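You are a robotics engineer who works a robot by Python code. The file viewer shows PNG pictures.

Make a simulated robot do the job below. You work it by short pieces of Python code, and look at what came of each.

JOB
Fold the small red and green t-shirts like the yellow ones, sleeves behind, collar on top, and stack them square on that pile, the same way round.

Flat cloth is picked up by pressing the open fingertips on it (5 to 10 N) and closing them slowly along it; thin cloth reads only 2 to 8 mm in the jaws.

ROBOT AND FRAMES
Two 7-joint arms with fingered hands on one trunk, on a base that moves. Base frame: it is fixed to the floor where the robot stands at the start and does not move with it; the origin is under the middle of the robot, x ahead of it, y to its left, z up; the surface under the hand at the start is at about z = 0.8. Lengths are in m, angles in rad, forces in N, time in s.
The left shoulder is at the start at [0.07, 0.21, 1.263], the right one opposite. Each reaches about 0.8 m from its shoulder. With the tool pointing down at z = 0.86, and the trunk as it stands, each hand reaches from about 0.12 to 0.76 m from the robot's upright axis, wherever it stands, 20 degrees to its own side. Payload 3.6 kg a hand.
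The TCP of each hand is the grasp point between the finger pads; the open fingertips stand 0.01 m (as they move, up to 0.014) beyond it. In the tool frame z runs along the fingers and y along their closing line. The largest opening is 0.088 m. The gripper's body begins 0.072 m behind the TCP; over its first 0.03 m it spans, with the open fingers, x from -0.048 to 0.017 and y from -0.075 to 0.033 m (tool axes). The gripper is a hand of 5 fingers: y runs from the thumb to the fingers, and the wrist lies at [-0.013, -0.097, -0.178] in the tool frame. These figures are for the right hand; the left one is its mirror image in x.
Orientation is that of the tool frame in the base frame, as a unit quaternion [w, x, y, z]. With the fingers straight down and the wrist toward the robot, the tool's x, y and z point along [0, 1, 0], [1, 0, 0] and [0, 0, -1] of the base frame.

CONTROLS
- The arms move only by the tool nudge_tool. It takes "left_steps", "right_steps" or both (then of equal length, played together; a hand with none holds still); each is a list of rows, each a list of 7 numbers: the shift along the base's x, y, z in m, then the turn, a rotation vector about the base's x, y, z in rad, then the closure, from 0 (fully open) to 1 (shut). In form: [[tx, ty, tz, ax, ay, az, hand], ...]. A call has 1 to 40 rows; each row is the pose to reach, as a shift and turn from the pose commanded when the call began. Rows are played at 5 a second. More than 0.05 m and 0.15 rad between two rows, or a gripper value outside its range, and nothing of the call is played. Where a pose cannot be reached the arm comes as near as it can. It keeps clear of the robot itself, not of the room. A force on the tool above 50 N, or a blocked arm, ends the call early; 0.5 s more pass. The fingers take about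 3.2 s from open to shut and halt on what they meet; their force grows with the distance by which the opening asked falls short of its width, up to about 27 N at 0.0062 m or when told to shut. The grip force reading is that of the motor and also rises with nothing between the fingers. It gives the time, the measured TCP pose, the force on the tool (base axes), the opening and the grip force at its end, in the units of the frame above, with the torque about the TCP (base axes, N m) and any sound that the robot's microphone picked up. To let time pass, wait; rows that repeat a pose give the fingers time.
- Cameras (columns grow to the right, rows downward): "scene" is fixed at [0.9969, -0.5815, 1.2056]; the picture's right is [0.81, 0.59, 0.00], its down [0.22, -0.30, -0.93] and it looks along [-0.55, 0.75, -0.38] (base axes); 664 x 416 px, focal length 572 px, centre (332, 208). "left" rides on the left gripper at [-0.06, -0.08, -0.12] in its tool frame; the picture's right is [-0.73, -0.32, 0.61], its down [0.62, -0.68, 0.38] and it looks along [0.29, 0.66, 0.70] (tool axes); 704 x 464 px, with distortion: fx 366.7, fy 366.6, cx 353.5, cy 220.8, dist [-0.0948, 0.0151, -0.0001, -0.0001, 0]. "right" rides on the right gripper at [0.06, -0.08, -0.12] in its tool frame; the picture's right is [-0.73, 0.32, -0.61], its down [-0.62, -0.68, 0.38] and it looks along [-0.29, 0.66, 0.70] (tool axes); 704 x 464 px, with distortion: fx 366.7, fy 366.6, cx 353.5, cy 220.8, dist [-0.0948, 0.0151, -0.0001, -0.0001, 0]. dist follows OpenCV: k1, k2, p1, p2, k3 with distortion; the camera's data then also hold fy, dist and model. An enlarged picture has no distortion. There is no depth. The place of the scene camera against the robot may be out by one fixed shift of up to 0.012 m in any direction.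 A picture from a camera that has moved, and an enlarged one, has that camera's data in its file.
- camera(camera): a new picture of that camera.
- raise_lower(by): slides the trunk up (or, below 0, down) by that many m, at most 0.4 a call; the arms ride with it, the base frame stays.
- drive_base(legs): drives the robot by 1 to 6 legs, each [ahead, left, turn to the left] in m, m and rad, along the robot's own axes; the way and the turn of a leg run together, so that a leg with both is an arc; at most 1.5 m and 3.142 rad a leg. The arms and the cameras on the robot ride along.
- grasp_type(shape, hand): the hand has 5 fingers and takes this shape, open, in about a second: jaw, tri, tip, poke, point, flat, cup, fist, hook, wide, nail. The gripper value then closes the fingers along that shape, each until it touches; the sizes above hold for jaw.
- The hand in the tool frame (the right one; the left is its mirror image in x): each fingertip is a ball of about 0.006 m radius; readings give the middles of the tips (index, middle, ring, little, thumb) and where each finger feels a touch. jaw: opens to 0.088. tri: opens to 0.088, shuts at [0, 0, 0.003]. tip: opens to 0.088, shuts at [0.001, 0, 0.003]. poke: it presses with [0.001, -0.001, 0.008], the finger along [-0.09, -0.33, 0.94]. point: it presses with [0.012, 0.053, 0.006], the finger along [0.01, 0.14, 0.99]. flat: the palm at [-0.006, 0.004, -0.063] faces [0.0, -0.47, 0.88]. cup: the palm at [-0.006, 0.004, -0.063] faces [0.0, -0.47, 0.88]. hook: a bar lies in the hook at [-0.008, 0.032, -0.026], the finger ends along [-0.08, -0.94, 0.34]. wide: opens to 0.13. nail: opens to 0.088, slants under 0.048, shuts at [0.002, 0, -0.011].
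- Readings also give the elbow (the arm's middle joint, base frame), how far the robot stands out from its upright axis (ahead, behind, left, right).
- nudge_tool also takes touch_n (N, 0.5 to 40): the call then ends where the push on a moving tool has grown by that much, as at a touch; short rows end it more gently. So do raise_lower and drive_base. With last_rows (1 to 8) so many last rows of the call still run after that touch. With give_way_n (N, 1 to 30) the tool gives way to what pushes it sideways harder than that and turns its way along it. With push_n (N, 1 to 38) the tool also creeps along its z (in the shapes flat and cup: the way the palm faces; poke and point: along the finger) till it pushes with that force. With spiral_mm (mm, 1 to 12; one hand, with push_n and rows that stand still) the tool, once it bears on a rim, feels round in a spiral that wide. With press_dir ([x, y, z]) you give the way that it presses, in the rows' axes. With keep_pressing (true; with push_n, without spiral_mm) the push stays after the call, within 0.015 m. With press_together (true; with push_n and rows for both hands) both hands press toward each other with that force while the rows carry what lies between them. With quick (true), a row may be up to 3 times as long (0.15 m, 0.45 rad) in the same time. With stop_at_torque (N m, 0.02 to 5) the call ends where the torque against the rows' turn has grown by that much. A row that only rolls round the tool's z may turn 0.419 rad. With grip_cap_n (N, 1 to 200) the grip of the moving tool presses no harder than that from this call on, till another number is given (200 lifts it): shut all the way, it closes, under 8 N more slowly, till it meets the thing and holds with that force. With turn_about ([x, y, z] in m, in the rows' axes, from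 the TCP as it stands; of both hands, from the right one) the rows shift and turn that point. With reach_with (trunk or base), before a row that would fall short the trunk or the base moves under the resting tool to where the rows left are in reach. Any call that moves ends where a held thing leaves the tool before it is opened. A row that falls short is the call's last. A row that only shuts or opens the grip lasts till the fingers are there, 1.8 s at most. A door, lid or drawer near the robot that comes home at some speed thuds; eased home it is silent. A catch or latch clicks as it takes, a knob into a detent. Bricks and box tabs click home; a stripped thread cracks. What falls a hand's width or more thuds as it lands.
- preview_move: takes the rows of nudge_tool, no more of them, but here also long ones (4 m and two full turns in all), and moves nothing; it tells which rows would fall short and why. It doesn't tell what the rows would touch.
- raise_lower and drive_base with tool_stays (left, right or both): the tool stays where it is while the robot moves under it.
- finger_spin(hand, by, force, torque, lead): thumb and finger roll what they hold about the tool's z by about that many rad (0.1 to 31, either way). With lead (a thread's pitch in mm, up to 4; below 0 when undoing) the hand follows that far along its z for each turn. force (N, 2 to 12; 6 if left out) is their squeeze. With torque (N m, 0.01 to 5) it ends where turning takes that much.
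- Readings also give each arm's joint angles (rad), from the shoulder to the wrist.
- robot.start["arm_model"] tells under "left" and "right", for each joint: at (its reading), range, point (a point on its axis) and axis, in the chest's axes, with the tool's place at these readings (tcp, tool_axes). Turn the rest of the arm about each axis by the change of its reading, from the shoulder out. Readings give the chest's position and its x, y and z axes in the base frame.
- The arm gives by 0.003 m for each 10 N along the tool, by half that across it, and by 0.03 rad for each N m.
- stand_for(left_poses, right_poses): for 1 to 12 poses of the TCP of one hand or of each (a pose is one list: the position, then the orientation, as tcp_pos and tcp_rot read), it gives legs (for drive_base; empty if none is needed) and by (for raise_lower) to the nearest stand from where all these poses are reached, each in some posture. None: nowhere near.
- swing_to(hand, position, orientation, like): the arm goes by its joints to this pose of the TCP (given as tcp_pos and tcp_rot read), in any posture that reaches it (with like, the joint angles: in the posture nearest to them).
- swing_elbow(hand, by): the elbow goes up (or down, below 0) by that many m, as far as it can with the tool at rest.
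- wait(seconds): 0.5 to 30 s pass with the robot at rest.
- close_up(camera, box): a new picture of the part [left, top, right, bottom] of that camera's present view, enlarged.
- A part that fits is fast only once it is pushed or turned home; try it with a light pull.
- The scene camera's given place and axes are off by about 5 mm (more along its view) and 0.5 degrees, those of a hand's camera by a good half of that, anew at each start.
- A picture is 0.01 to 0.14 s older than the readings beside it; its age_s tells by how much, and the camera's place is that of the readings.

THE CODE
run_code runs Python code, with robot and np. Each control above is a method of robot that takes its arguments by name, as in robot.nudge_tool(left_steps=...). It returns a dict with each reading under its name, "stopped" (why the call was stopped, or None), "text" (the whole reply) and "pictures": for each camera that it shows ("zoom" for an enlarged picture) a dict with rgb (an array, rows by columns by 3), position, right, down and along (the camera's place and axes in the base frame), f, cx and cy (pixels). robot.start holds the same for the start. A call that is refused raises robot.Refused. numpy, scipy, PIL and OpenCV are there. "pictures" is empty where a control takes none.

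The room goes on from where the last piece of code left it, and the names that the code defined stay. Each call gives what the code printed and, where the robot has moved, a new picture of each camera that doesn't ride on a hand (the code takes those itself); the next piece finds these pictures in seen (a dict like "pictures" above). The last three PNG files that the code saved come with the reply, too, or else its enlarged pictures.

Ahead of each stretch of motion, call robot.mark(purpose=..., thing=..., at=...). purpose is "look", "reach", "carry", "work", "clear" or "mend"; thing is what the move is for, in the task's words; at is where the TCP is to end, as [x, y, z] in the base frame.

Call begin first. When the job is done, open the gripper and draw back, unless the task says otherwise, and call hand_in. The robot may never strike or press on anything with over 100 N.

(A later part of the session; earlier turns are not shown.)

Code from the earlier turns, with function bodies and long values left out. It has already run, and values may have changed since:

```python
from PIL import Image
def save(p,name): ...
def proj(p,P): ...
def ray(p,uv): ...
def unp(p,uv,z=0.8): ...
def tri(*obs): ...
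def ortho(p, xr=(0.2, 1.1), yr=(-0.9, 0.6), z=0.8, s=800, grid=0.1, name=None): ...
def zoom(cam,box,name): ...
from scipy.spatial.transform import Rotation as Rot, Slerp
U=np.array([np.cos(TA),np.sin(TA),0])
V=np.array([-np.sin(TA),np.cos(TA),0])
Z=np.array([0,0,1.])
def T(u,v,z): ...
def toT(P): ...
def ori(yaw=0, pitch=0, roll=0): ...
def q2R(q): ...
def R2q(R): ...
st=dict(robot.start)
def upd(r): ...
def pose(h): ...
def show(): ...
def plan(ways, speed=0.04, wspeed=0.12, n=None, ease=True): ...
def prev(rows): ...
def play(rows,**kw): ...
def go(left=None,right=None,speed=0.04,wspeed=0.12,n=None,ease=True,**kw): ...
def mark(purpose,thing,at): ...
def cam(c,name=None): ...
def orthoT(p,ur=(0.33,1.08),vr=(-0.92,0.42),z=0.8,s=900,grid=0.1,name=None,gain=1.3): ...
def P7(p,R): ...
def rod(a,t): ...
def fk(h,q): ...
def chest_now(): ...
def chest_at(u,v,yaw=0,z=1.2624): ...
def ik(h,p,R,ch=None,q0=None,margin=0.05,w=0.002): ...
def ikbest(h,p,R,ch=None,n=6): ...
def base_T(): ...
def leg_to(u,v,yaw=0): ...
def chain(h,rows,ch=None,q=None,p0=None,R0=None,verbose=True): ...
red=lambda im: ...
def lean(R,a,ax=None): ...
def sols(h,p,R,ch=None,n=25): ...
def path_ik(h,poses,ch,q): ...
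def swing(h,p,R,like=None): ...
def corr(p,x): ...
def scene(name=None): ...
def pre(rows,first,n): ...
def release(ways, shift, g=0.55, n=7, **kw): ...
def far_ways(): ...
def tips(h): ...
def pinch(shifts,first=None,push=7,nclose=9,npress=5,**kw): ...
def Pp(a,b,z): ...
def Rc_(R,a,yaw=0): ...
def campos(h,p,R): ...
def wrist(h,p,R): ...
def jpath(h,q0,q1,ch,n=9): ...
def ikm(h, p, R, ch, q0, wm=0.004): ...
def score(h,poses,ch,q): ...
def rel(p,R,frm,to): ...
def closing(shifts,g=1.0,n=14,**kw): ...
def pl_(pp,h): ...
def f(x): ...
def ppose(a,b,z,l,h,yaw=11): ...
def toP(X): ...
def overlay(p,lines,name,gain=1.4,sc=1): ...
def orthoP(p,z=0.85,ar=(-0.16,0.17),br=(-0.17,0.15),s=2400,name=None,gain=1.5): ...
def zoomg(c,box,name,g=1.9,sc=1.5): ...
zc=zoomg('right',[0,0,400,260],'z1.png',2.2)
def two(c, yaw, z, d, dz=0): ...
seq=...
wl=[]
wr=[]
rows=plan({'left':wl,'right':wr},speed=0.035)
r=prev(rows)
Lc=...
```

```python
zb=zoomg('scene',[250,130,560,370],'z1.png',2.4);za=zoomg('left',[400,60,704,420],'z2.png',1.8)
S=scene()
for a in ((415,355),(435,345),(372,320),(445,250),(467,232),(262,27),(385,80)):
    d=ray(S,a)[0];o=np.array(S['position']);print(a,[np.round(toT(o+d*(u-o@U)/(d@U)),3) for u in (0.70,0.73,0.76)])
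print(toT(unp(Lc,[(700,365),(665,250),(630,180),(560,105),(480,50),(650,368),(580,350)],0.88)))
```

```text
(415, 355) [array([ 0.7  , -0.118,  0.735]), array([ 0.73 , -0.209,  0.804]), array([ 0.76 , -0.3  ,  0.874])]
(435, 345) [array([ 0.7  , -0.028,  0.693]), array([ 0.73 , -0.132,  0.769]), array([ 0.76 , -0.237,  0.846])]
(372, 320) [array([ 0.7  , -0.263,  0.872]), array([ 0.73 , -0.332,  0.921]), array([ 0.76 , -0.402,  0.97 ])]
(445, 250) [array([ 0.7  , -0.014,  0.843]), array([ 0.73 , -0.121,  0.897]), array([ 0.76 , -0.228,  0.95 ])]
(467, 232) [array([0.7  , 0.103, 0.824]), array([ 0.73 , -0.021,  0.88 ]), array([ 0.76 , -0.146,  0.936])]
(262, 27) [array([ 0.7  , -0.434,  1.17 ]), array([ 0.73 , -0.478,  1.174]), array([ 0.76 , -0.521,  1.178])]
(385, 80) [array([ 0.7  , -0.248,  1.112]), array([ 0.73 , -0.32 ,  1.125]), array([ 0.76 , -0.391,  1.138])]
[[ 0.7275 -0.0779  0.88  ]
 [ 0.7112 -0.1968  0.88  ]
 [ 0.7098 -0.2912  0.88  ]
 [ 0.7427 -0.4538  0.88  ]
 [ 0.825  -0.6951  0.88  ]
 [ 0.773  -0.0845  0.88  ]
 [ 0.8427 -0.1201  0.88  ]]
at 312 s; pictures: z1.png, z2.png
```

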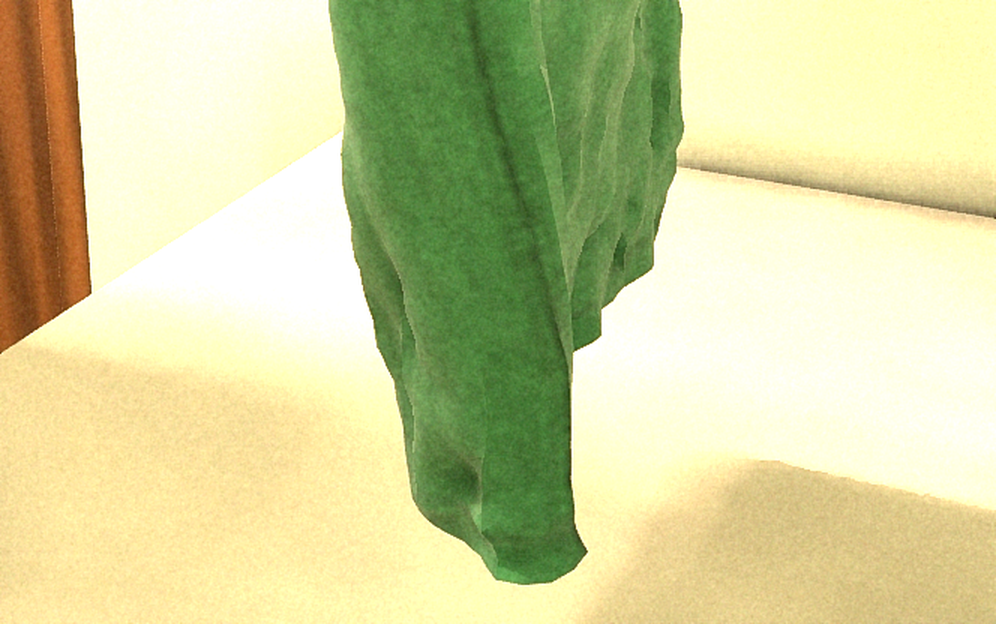

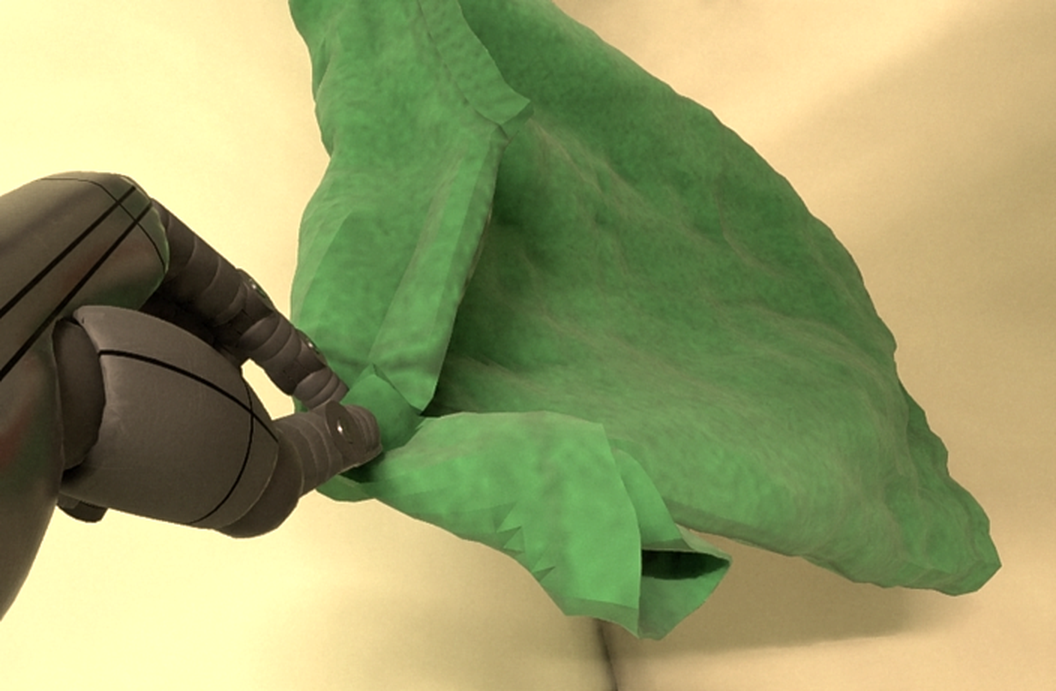

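```python
seq=[((0.86,-0.23),0,1.25,0.247,-65,2,22),((0.885,-0.23),0,1.185,0.247,-65,2,20),((0.79,-0.23),0,1.11,0.247,-68,2,14),((0.62,-0.23),0,0.99,0.247,-72,0,4),((0.53,-0.23),0,0.925,0.247,-75,0,-6)]
wl=[];wr=[]
for c,yaw,z,d,yl,yr,ln in seq:
    a,b=two(c,yaw,z,d,0.008);wl.append((a,lean(ori(yl),-ln),1));wr.append((b,lean(ori(yr),-ln),1))
rows=plan({'left':wl,'right':wr},speed=0.03);r=prev(rows)
if 'every row' in r['text']:
    mark('work','green t-shirt',T(0.45,-0.353,0.83));play(rows);show()
    Lc=cam('left','l.png');Rc=cam('right','r.png')
```

```text
every row is in reach
left fingertips at the last pose, as now bent (base frame): [[0.542, -0.038, 0.919], [0.55, -0.023, 0.97], [0.563, -0.017, 0.975], [0.572, -0.011, 0.978], [0.534, -0.028, 0.921]]
right fingertips at the last pose, as now bent (base frame): [[0.581, -0.271, 0.927], [0.579, -0.279, 0.979], [0.58, -0.293, 0.985], [0.581, -0.303, 0.989], [0.57, -0.277, 0.929]]
t 317.2 stopped: None
left T [ 0.5294 -0.1066  0.922 ] F [0.4, 0.1, 0.2] w 0.0042 g 27.5 elb [0.432 0.186 1.295] q [1.232, 0.78, -2.136, 1.812, 1.51, -0.311, -0.476]
right T [ 0.5293 -0.3534  0.9298] F [0.9, 0.0, -0.3] w 0.0045 g 26.7 elb [ 0.485 -0.624  1.252] q [1.03, 0.756, -2.061, 2.155, 0.152, -1.335, 1.962]
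at 317 s; pictures: scene, l.png, r.png
```

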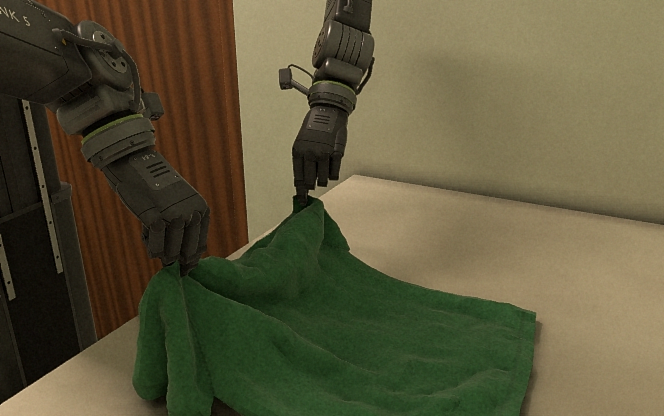

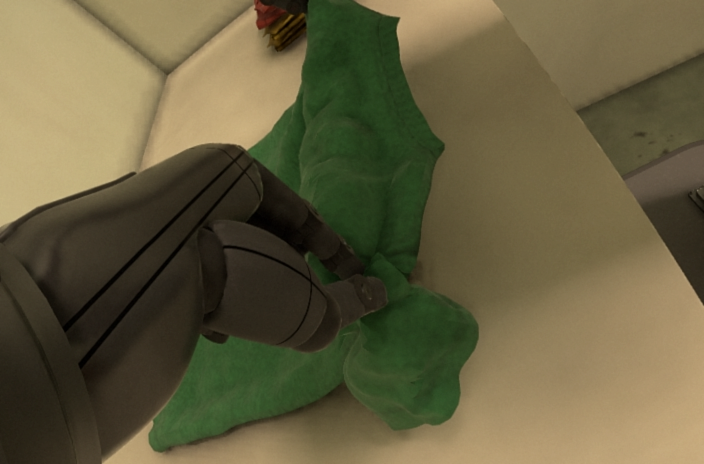

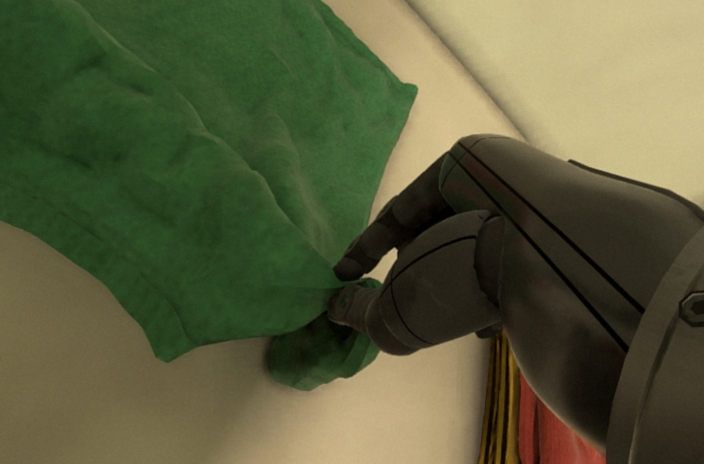

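```python
seq=[((0.475,-0.23),0,0.935,0.247,-75,0,-6),((0.47,-0.23),0,0.905,0.225,-75,0,-6),((0.468,-0.23),0,0.868,0.185,-75,0,-6)]
wl=[];wr=[]
for c,yaw,z,d,yl,yr,ln in seq:
    a,b=two(c,yaw,z,d,0.004);wl.append((a,lean(ori(yl),-ln),1));wr.append((b,lean(ori(yr),-ln),1))
rows=plan({'left':wl,'right':wr},speed=0.018);r=prev(rows)
if 'every row' in r['text']:
    mark('work','green t-shirt',T(0.45,-0.353,0.83));play(rows);show()
    Lc=cam('left','l.png');Rc=cam('right','r.png')
```

```text
every row is in reach
left fingertips at the last pose, as now bent (base frame): [[0.485, -0.077, 0.863], [0.494, -0.063, 0.914], [0.507, -0.056, 0.919], [0.515, -0.051, 0.922], [0.478, -0.067, 0.865]]
right fingertips at the last pose, as now bent (base frame): [[0.514, -0.249, 0.867], [0.514, -0.258, 0.919], [0.515, -0.272, 0.925], [0.516, -0.282, 0.929], [0.505, -0.256, 0.87]]
t 320.8 stopped: None
left T [ 0.4677 -0.1367  0.866 ] F [0.7, -0.1, 0.2] w 0.0042 g 27.4 elb [0.406 0.174 1.234] q [0.944, 0.744, -2.021, 1.799, 0.927, -0.311, -0.051]
right T [ 0.4677 -0.3228  0.8699] F [0.7, -0.4, 0.7] w 0.0045 g 27.0 elb [ 0.522 -0.532  1.23 ] q [1.072, 0.405, -2.423, 2.016, 0.108, -1.395, 2.389]
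at 321 s; pictures: scene, l.png, r.png
```

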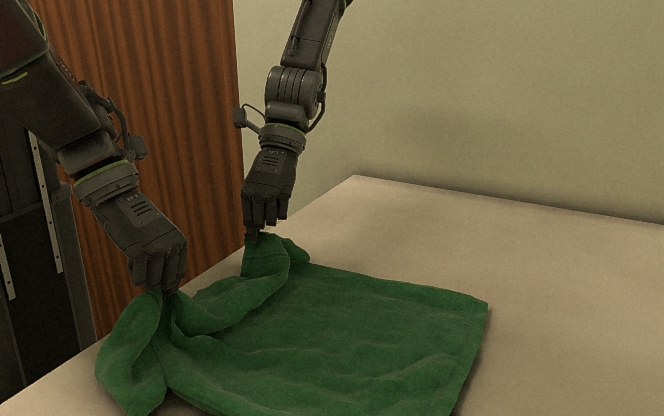

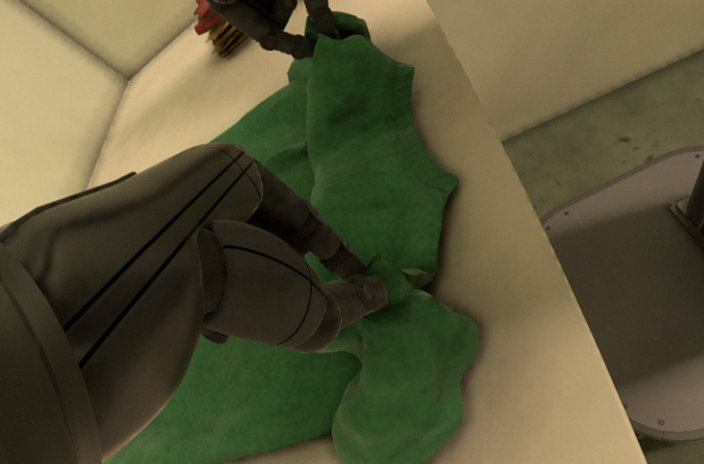

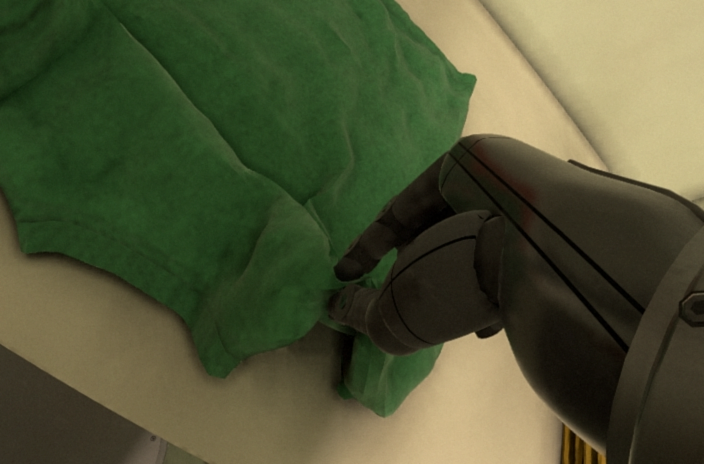

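```python
seq=[((0.465,-0.23),0,0.845,0.195,-78,0,-4),((0.455,-0.23),0,0.832,0.23,-82,0,-2),((0.437,-0.23),0,0.824,0.252,-85,0,0)]
wl=[];wr=[]
for c,yaw,z,d,yl,yr,ln in seq:
    a,b=two(c,yaw,z,d,0.0);wl.append((a,lean(ori(yl),-ln),1));wr.append((b,lean(ori(yr),-ln),1))
rows=plan({'left':wl,'right':wr},speed=0.012);r=prev(rows)
if 'every row' in r['text']:
    play(rows);show()
    Lc=cam('left','l.png');Rc=cam('right','r.png');S=scene();orthoT(S,z=0.806,ur=(0.33,0.93),vr=(-0.55,0.1),s=1400,name='os.png',grid=0.05,gain=1.9)
```

```text
every row is in reach
left fingertips at the last pose, as now bent (base frame): [[0.449, -0.049, 0.821], [0.454, -0.037, 0.873], [0.467, -0.033, 0.879], [0.477, -0.029, 0.883], [0.443, -0.038, 0.823]]
right fingertips at the last pose, as now bent (base frame): [[0.488, -0.286, 0.822], [0.484, -0.296, 0.873], [0.484, -0.31, 0.879], [0.484, -0.32, 0.883], [0.479, -0.293, 0.823]]
t 323.4 stopped: None
left T [ 0.4376 -0.1047  0.8242] F [0.9, 0.0, 0.8] w 0.0042 g 26.1 elb [0.398 0.175 1.227] q [0.915, 0.747, -2.157, 1.707, 0.866, -0.138, -0.237]
right T [ 0.4377 -0.3567  0.8242] F [0.6, 0.4, 0.2] w 0.0045 g 27.4 elb [ 0.423 -0.597  1.165] q [0.618, 0.63, -2.11, 1.881, -0.316, -1.396, 2.171]
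at 323 s; pictures: scene, l.png, r.png, os.png
```

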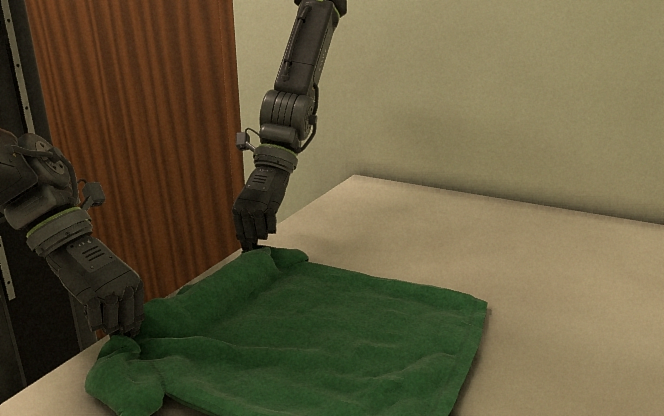

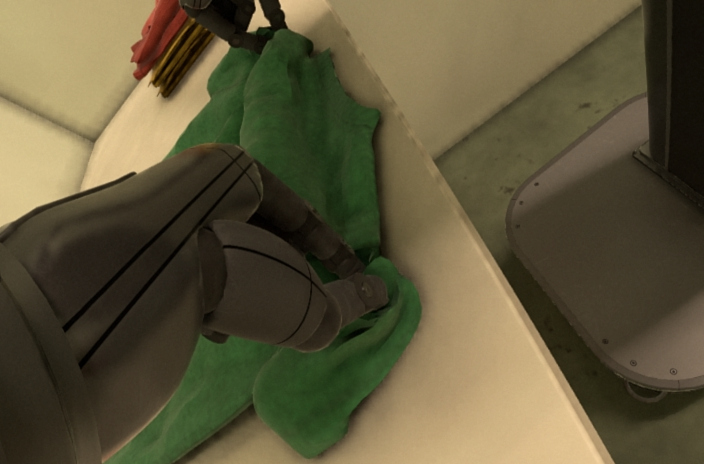

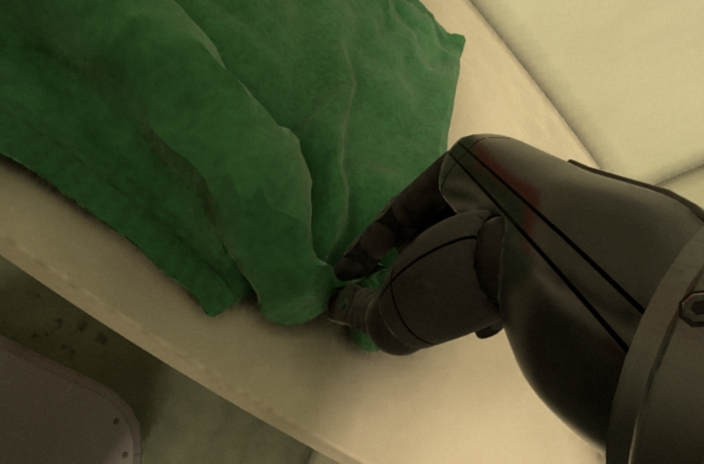

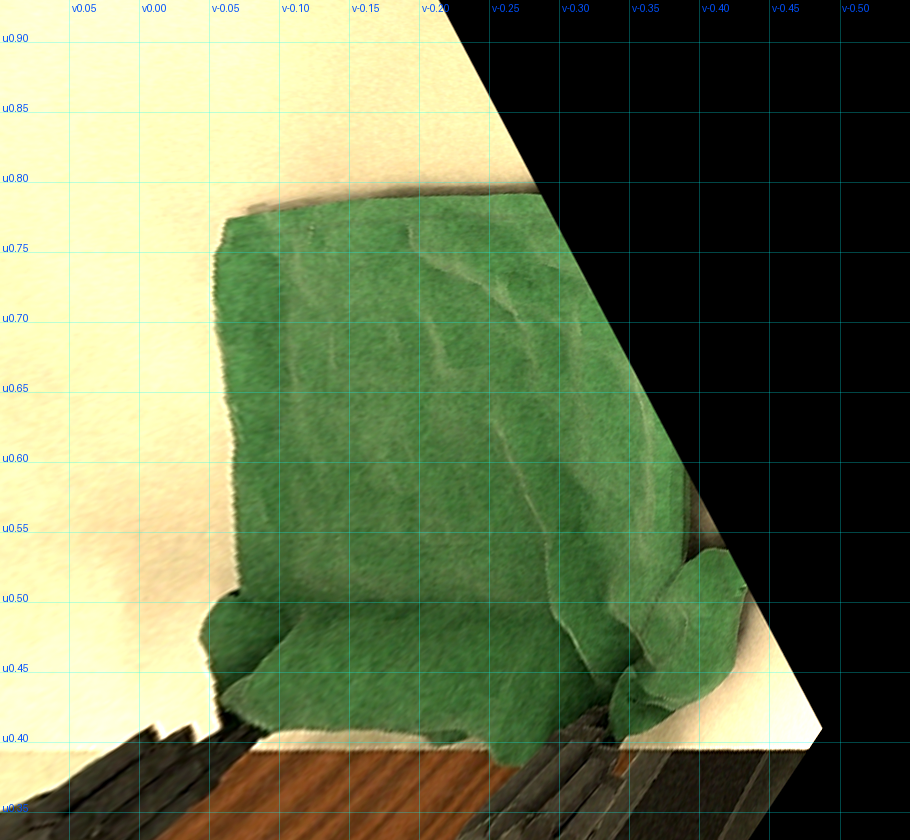

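```python
a,b=two((0.437,-0.23),0,0.845,0.268,0.0)
rows=plan({'left':[(a,None,1)],'right':[(b,ori(0,6),1)]},speed=0.01);r=prev(rows)
mark('work','green t-shirt',b-U*0.042);play(rows);show()
bu,bv,by=base_T();upd(robot.drive_base(legs=[leg_to(bu-0.042,bv,by)]));show()
Lc=cam('left','l.png');Rc=cam('right','r.png');S=scene();orthoT(S,z=0.806,ur=(0.28,0.88),vr=(-0.55,0.1),s=1400,name='os.png',grid=0.05,gain=1.9);
```

```text
every row is in reach
left fingertips at the last pose, as now bent (base frame): [[0.447, -0.041, 0.842], [0.452, -0.028, 0.894], [0.466, -0.024, 0.9], [0.475, -0.02, 0.904], [0.44, -0.03, 0.844]]
right fingertips at the last pose, as now bent (base frame): [[0.489, -0.293, 0.843], [0.479, -0.304, 0.893], [0.478, -0.318, 0.899], [0.479, -0.328, 0.903], [0.48, -0.301, 0.843]]
t 324.6 stopped: None
left T [ 0.4368 -0.0964  0.8443] F [0.3, -0.7, -0.3] w 0.0042 g 27.0 elb [0.396 0.188 1.243] q [0.967, 0.803, -2.175, 1.789, 0.871, -0.161, -0.241]
right T [ 0.4373 -0.3637  0.8452] F [-0.4, 0.9, -0.5] w 0.0045 g 27.1 elb [ 0.37  -0.626  1.155] q [0.38, 0.731, -1.85, 1.943, -0.532, -1.414, 2.002]
t 326.3 stopped: None
left T [ 0.3961 -0.0968  0.844 ] F [0.5, -0.5, 0.2] w 0.0042 g 27.5 elb [0.354 0.187 1.244] q [0.97, 0.801, -2.178, 1.787, 0.874, -0.159, -0.241]
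right T [ 0.3962 -0.3642  0.8447] F [0.0, 0.7, -0.1] w 0.0045 g 26.7 elb [ 0.327 -0.626  1.155] q [0.38, 0.731, -1.85, 1.941, -0.534, -1.414, 2.005]
at 327 s; pictures: scene, l.png, r.png, os.png
```

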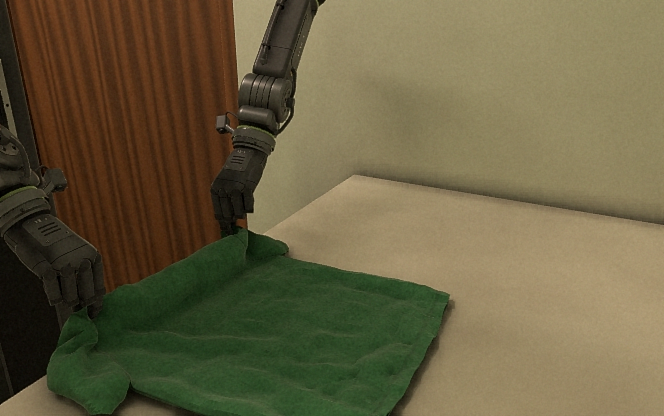

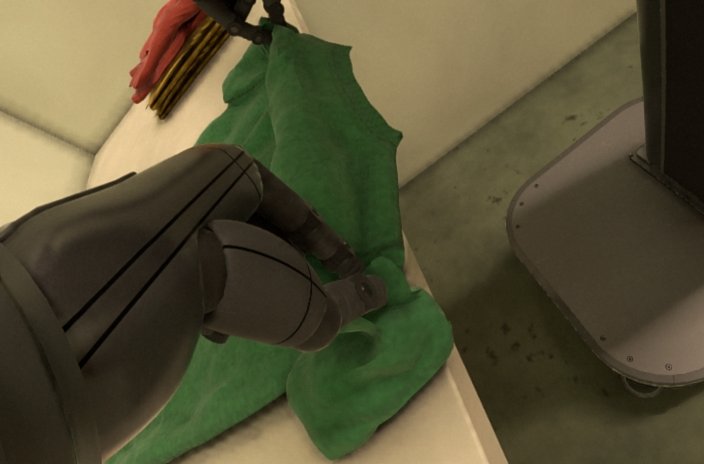

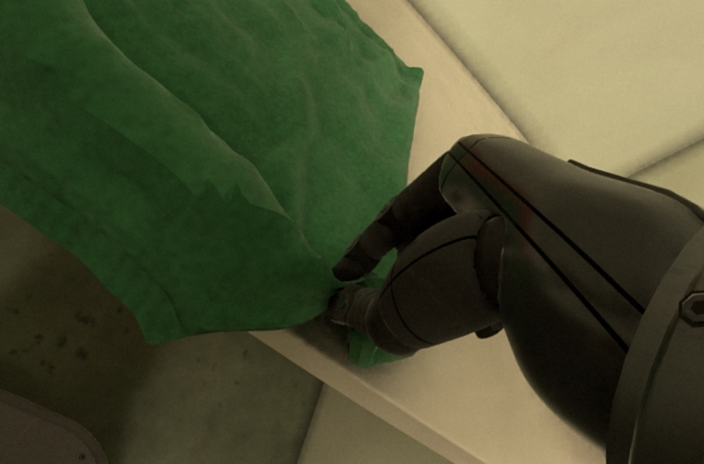

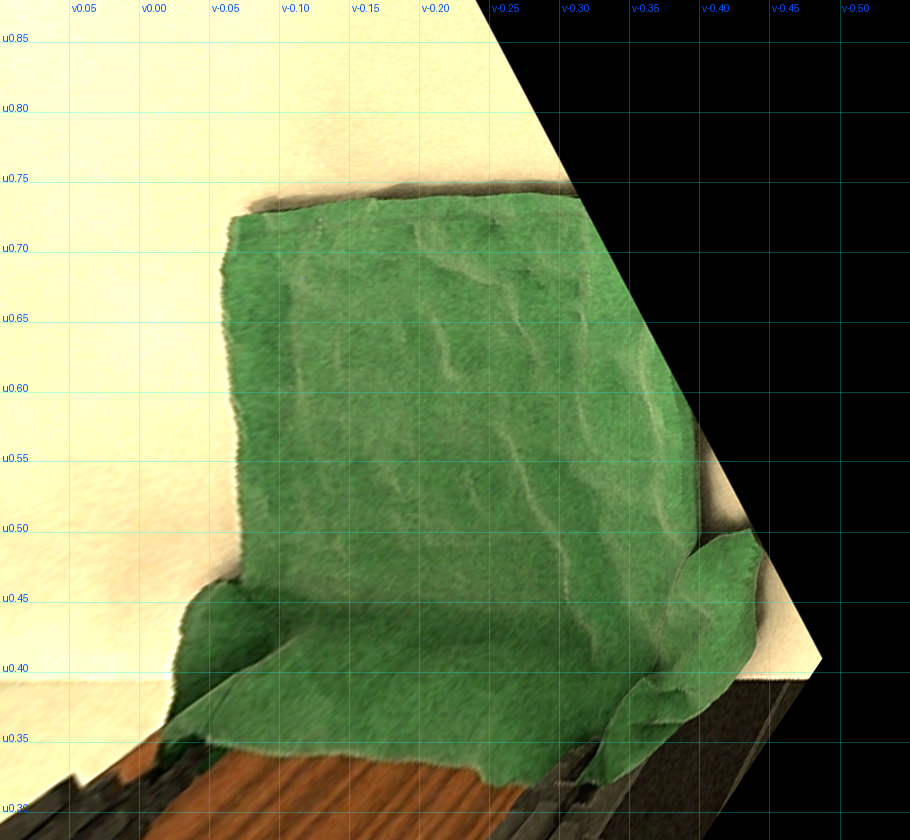

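```python
pl,RL=pose('left');pr,RR=pose('right')
rows=plan({'left':[(pl-Z*0.026-U*0.002,None,1)],'right':[(pr-Z*0.026-U*0.002,None,1)]},speed=0.01);r=prev(rows);play(rows)
rows=release({'left':[(pl+Z*0.02+V*0.005,None,0.5),(T(0.45,0.0,0.96),ori(-50,5),0.4)],'right':[(pr+Z*0.02,None,0.5),(T(0.46,-0.46,0.96),ori(30,8),0.4)]},{'left':V*0.008+Z*0.002,'right':-U*0.002+Z*0.002},g=0.6,n=6,speed=0.03);r=prev(rows)
if 'every row' in r['text']:
    mark('clear','green t-shirt',T(0.46,-0.46,0.96));play(rows);show()
    Lc=cam('left','l.png');Rc=cam('right','r.png');S=scene();orthoT(S,z=0.806,ur=(0.28,0.88),vr=(-0.55,0.1),s=1400,name='os.png',grid=0.05,gain=1.9)
```

```text
every row is in reach
left fingertips at the last pose, as now bent (base frame): [[0.404, -0.048, 0.815], [0.409, -0.035, 0.867], [0.422, -0.031, 0.874], [0.432, -0.027, 0.878], [0.397, -0.037, 0.817]]
right fingertips at the last pose, as now bent (base frame): [[0.446, -0.3, 0.817], [0.436, -0.31, 0.868], [0.436, -0.325, 0.873], [0.436, -0.335, 0.877], [0.437, -0.307, 0.817]]
every row is in reach
left fingertips at the last pose, as now bent (base frame): [[0.452, 0.058, 0.958], [0.445, 0.075, 1.009], [0.453, 0.087, 1.015], [0.458, 0.096, 1.018], [0.439, 0.064, 0.959]]
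right fingertips at the last pose, as now bent (base frame): [[0.525, -0.384, 0.959], [0.52, -0.399, 1.008], [0.526, -0.412, 1.014], [0.531, -0.42, 1.018], [0.52, -0.395, 0.958]]
t 331.9 stopped: None
left T [0.4497 0.0005 0.9598] F [0.5, -0.3, -0.1] w 0.0519 g 0.2 elb [0.233 0.265 1.312] q [0.754, 1.33, -1.665, 2.101, 0.67, -0.227, 0.218]
right T [ 0.4606 -0.46    0.9605] F [0.0, 1.1, -1.2] w 0.0522 g 0.1 elb [ 0.274 -0.744  1.305] q [0.131, 1.382, -1.23, 2.265, -0.442, -0.588, 1.485]
at 332 s; pictures: scene, l.png, r.png, os.png
```

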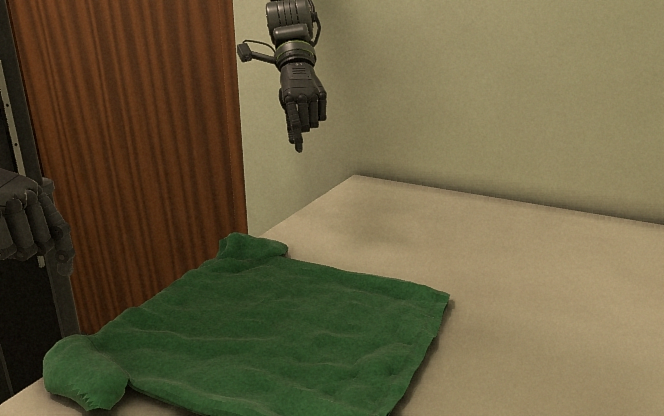

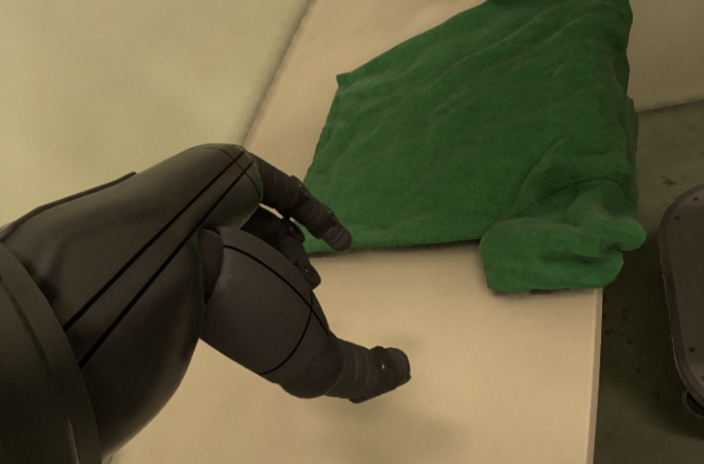

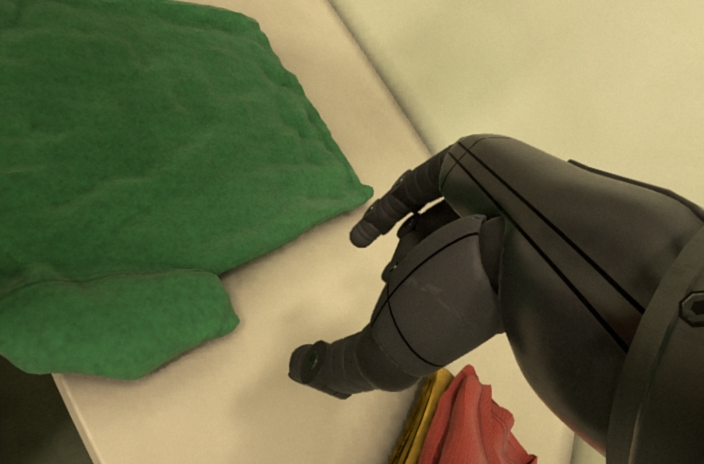

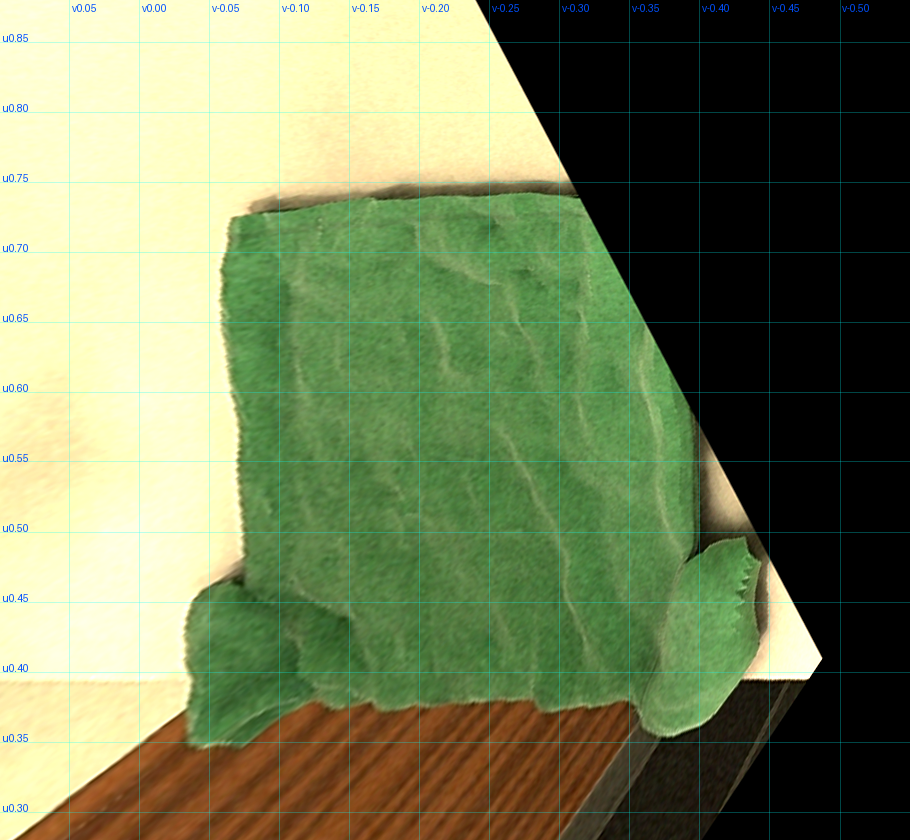

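```python
import inspect
show()
```

```text
t 331.9 stopped: None
left T [0.4497 0.0005 0.9598] F [0.5, -0.3, -0.1] w 0.0519 g 0.2 elb [0.233 0.265 1.312] q [0.754, 1.33, -1.665, 2.101, 0.67, -0.227, 0.218]
right T [ 0.4606 -0.46    0.9605] F [0.0, 1.1, -1.2] w 0.0522 g 0.1 elb [ 0.274 -0.744  1.305] q [0.131, 1.382, -1.23, 2.265, -0.442, -0.588, 1.485]
at 332 s; pictures: none, as the robot has not moved
```

```python
Lc=cam('left','L.png');Rc=cam('right','R.png');S=scene()
zs=zoomg('scene',[60,130,480,400],'S.png',g=1.4,sc=1.5)
print(base_T(), chest_now())
```

```text
(np.float64(0.1428732407029502), np.float64(-0.24752674015353746), np.float64(4.892620847035099)) (array([ 0.1759, -0.2235,  1.3876]), array([[ 0.9729, -0.2313,  0.0012],
       [ 0.2313,  0.9729,  0.0003],
       [-0.0012,  0.    ,  1.    ]]))
at 332 s; pictures: L.png, R.png, S.png
```

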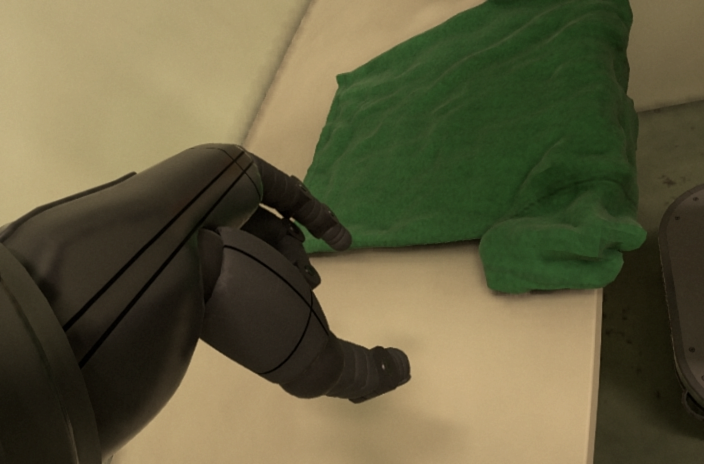

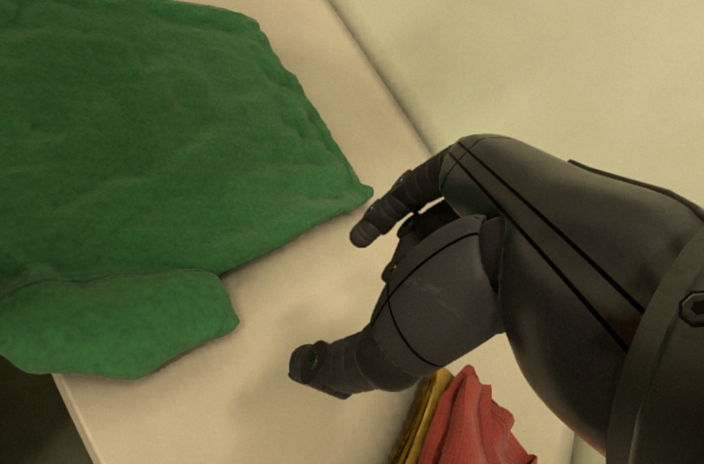

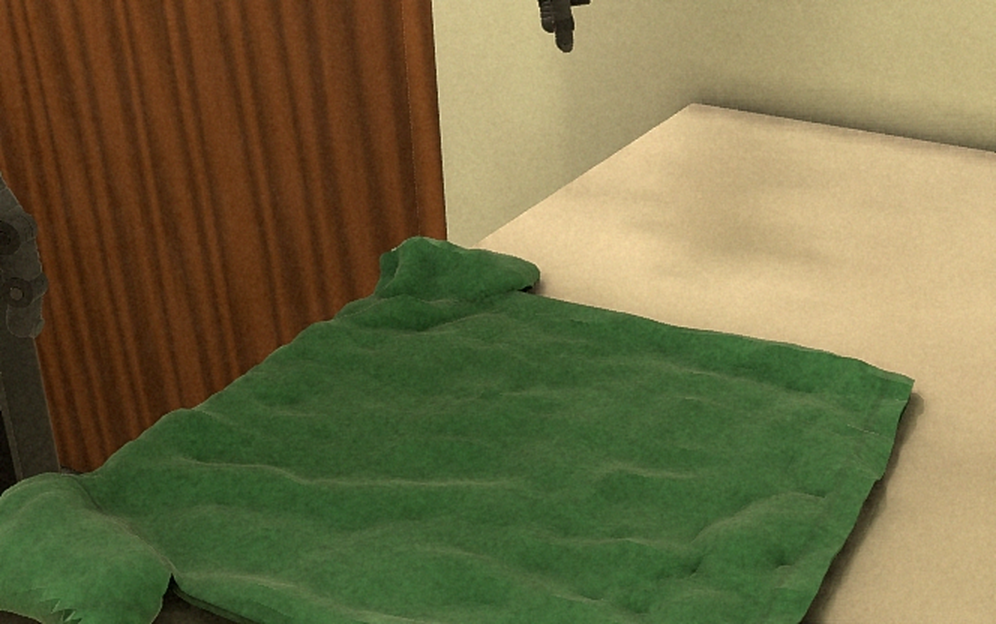

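```python
ur=(0.28,0.82);vr=(-0.52,0.06)
A=orthoT(Lc,ur,vr,z=0.808,s=1100,grid=0.05,gain=1.9);B=orthoT(Rc,ur,vr,z=0.808,s=1100,grid=0.05,gain=1.9);C=orthoT(S,ur,vr,z=0.808,s=1100,grid=0.05,gain=1.3)
I=Image.new('RGB',(A.width*2,A.height));I.paste(A,(0,0));I.paste(B,(A.width,0));I.save('o1.png');C.save('o2.png')
zl=zoomg('left',[440,130,680,320],'zl.png',g=2.4,sc=1.3)
```

```text
at 332 s; pictures: o1.png, o2.png, zl.png
```

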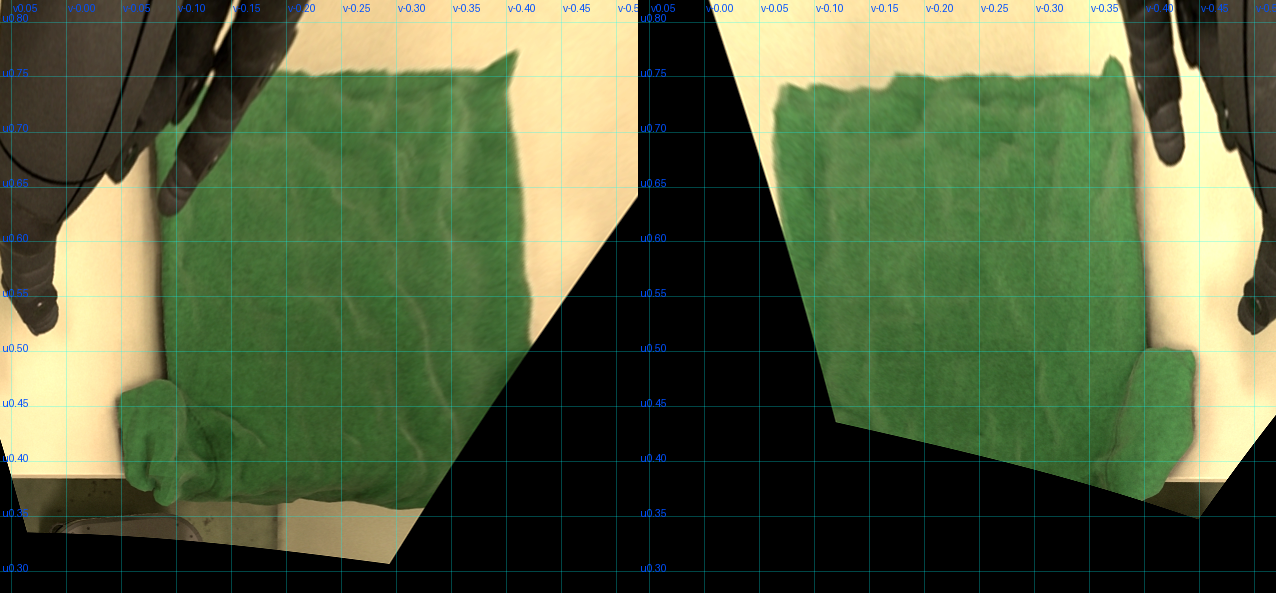

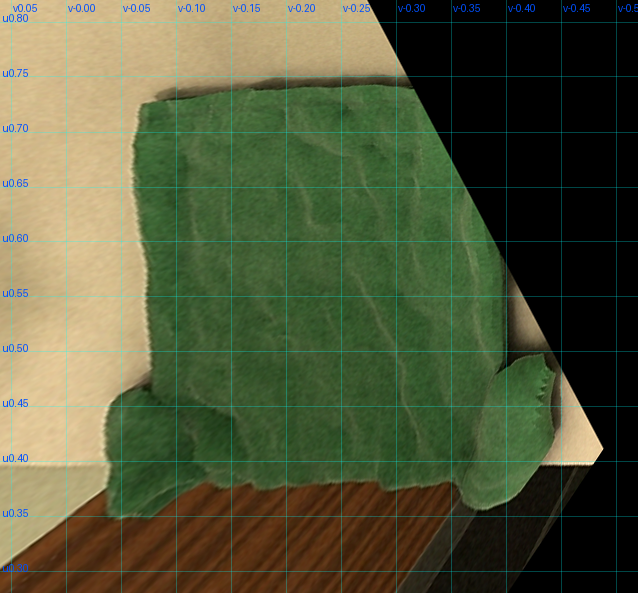

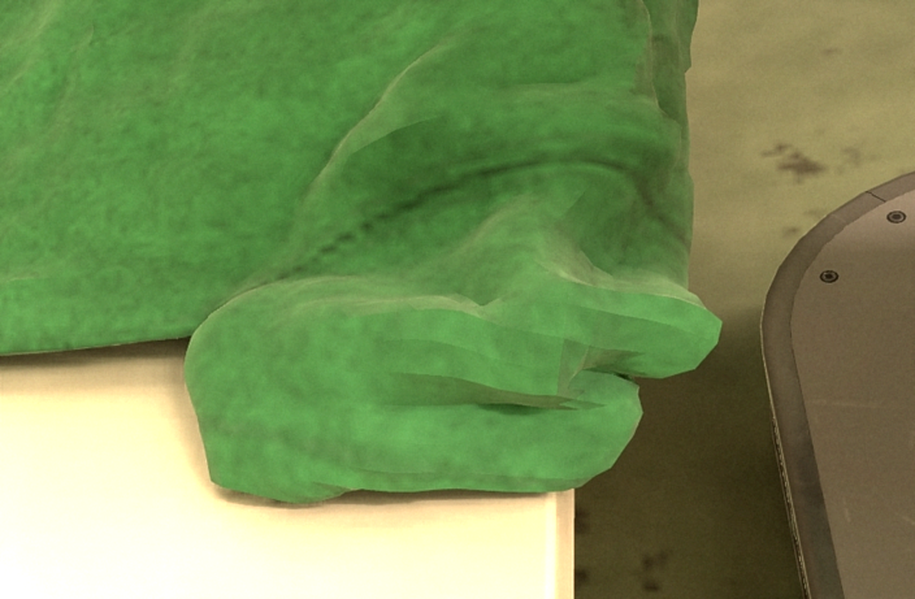

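```python
zr=zoomg('right',[0,240,260,400],'zr.png',g=2.4,sc=1.3)
zs=zoomg('scene',[20,310,220,416],'zs.png',g=1.5,sc=1.4)
zs2=zoomg('scene',[190,205,330,290],'zs2.png',g=1.8,sc=1.4)
```

```text
at 332 s; pictures: zr.png, zs.png, zs2.png
```

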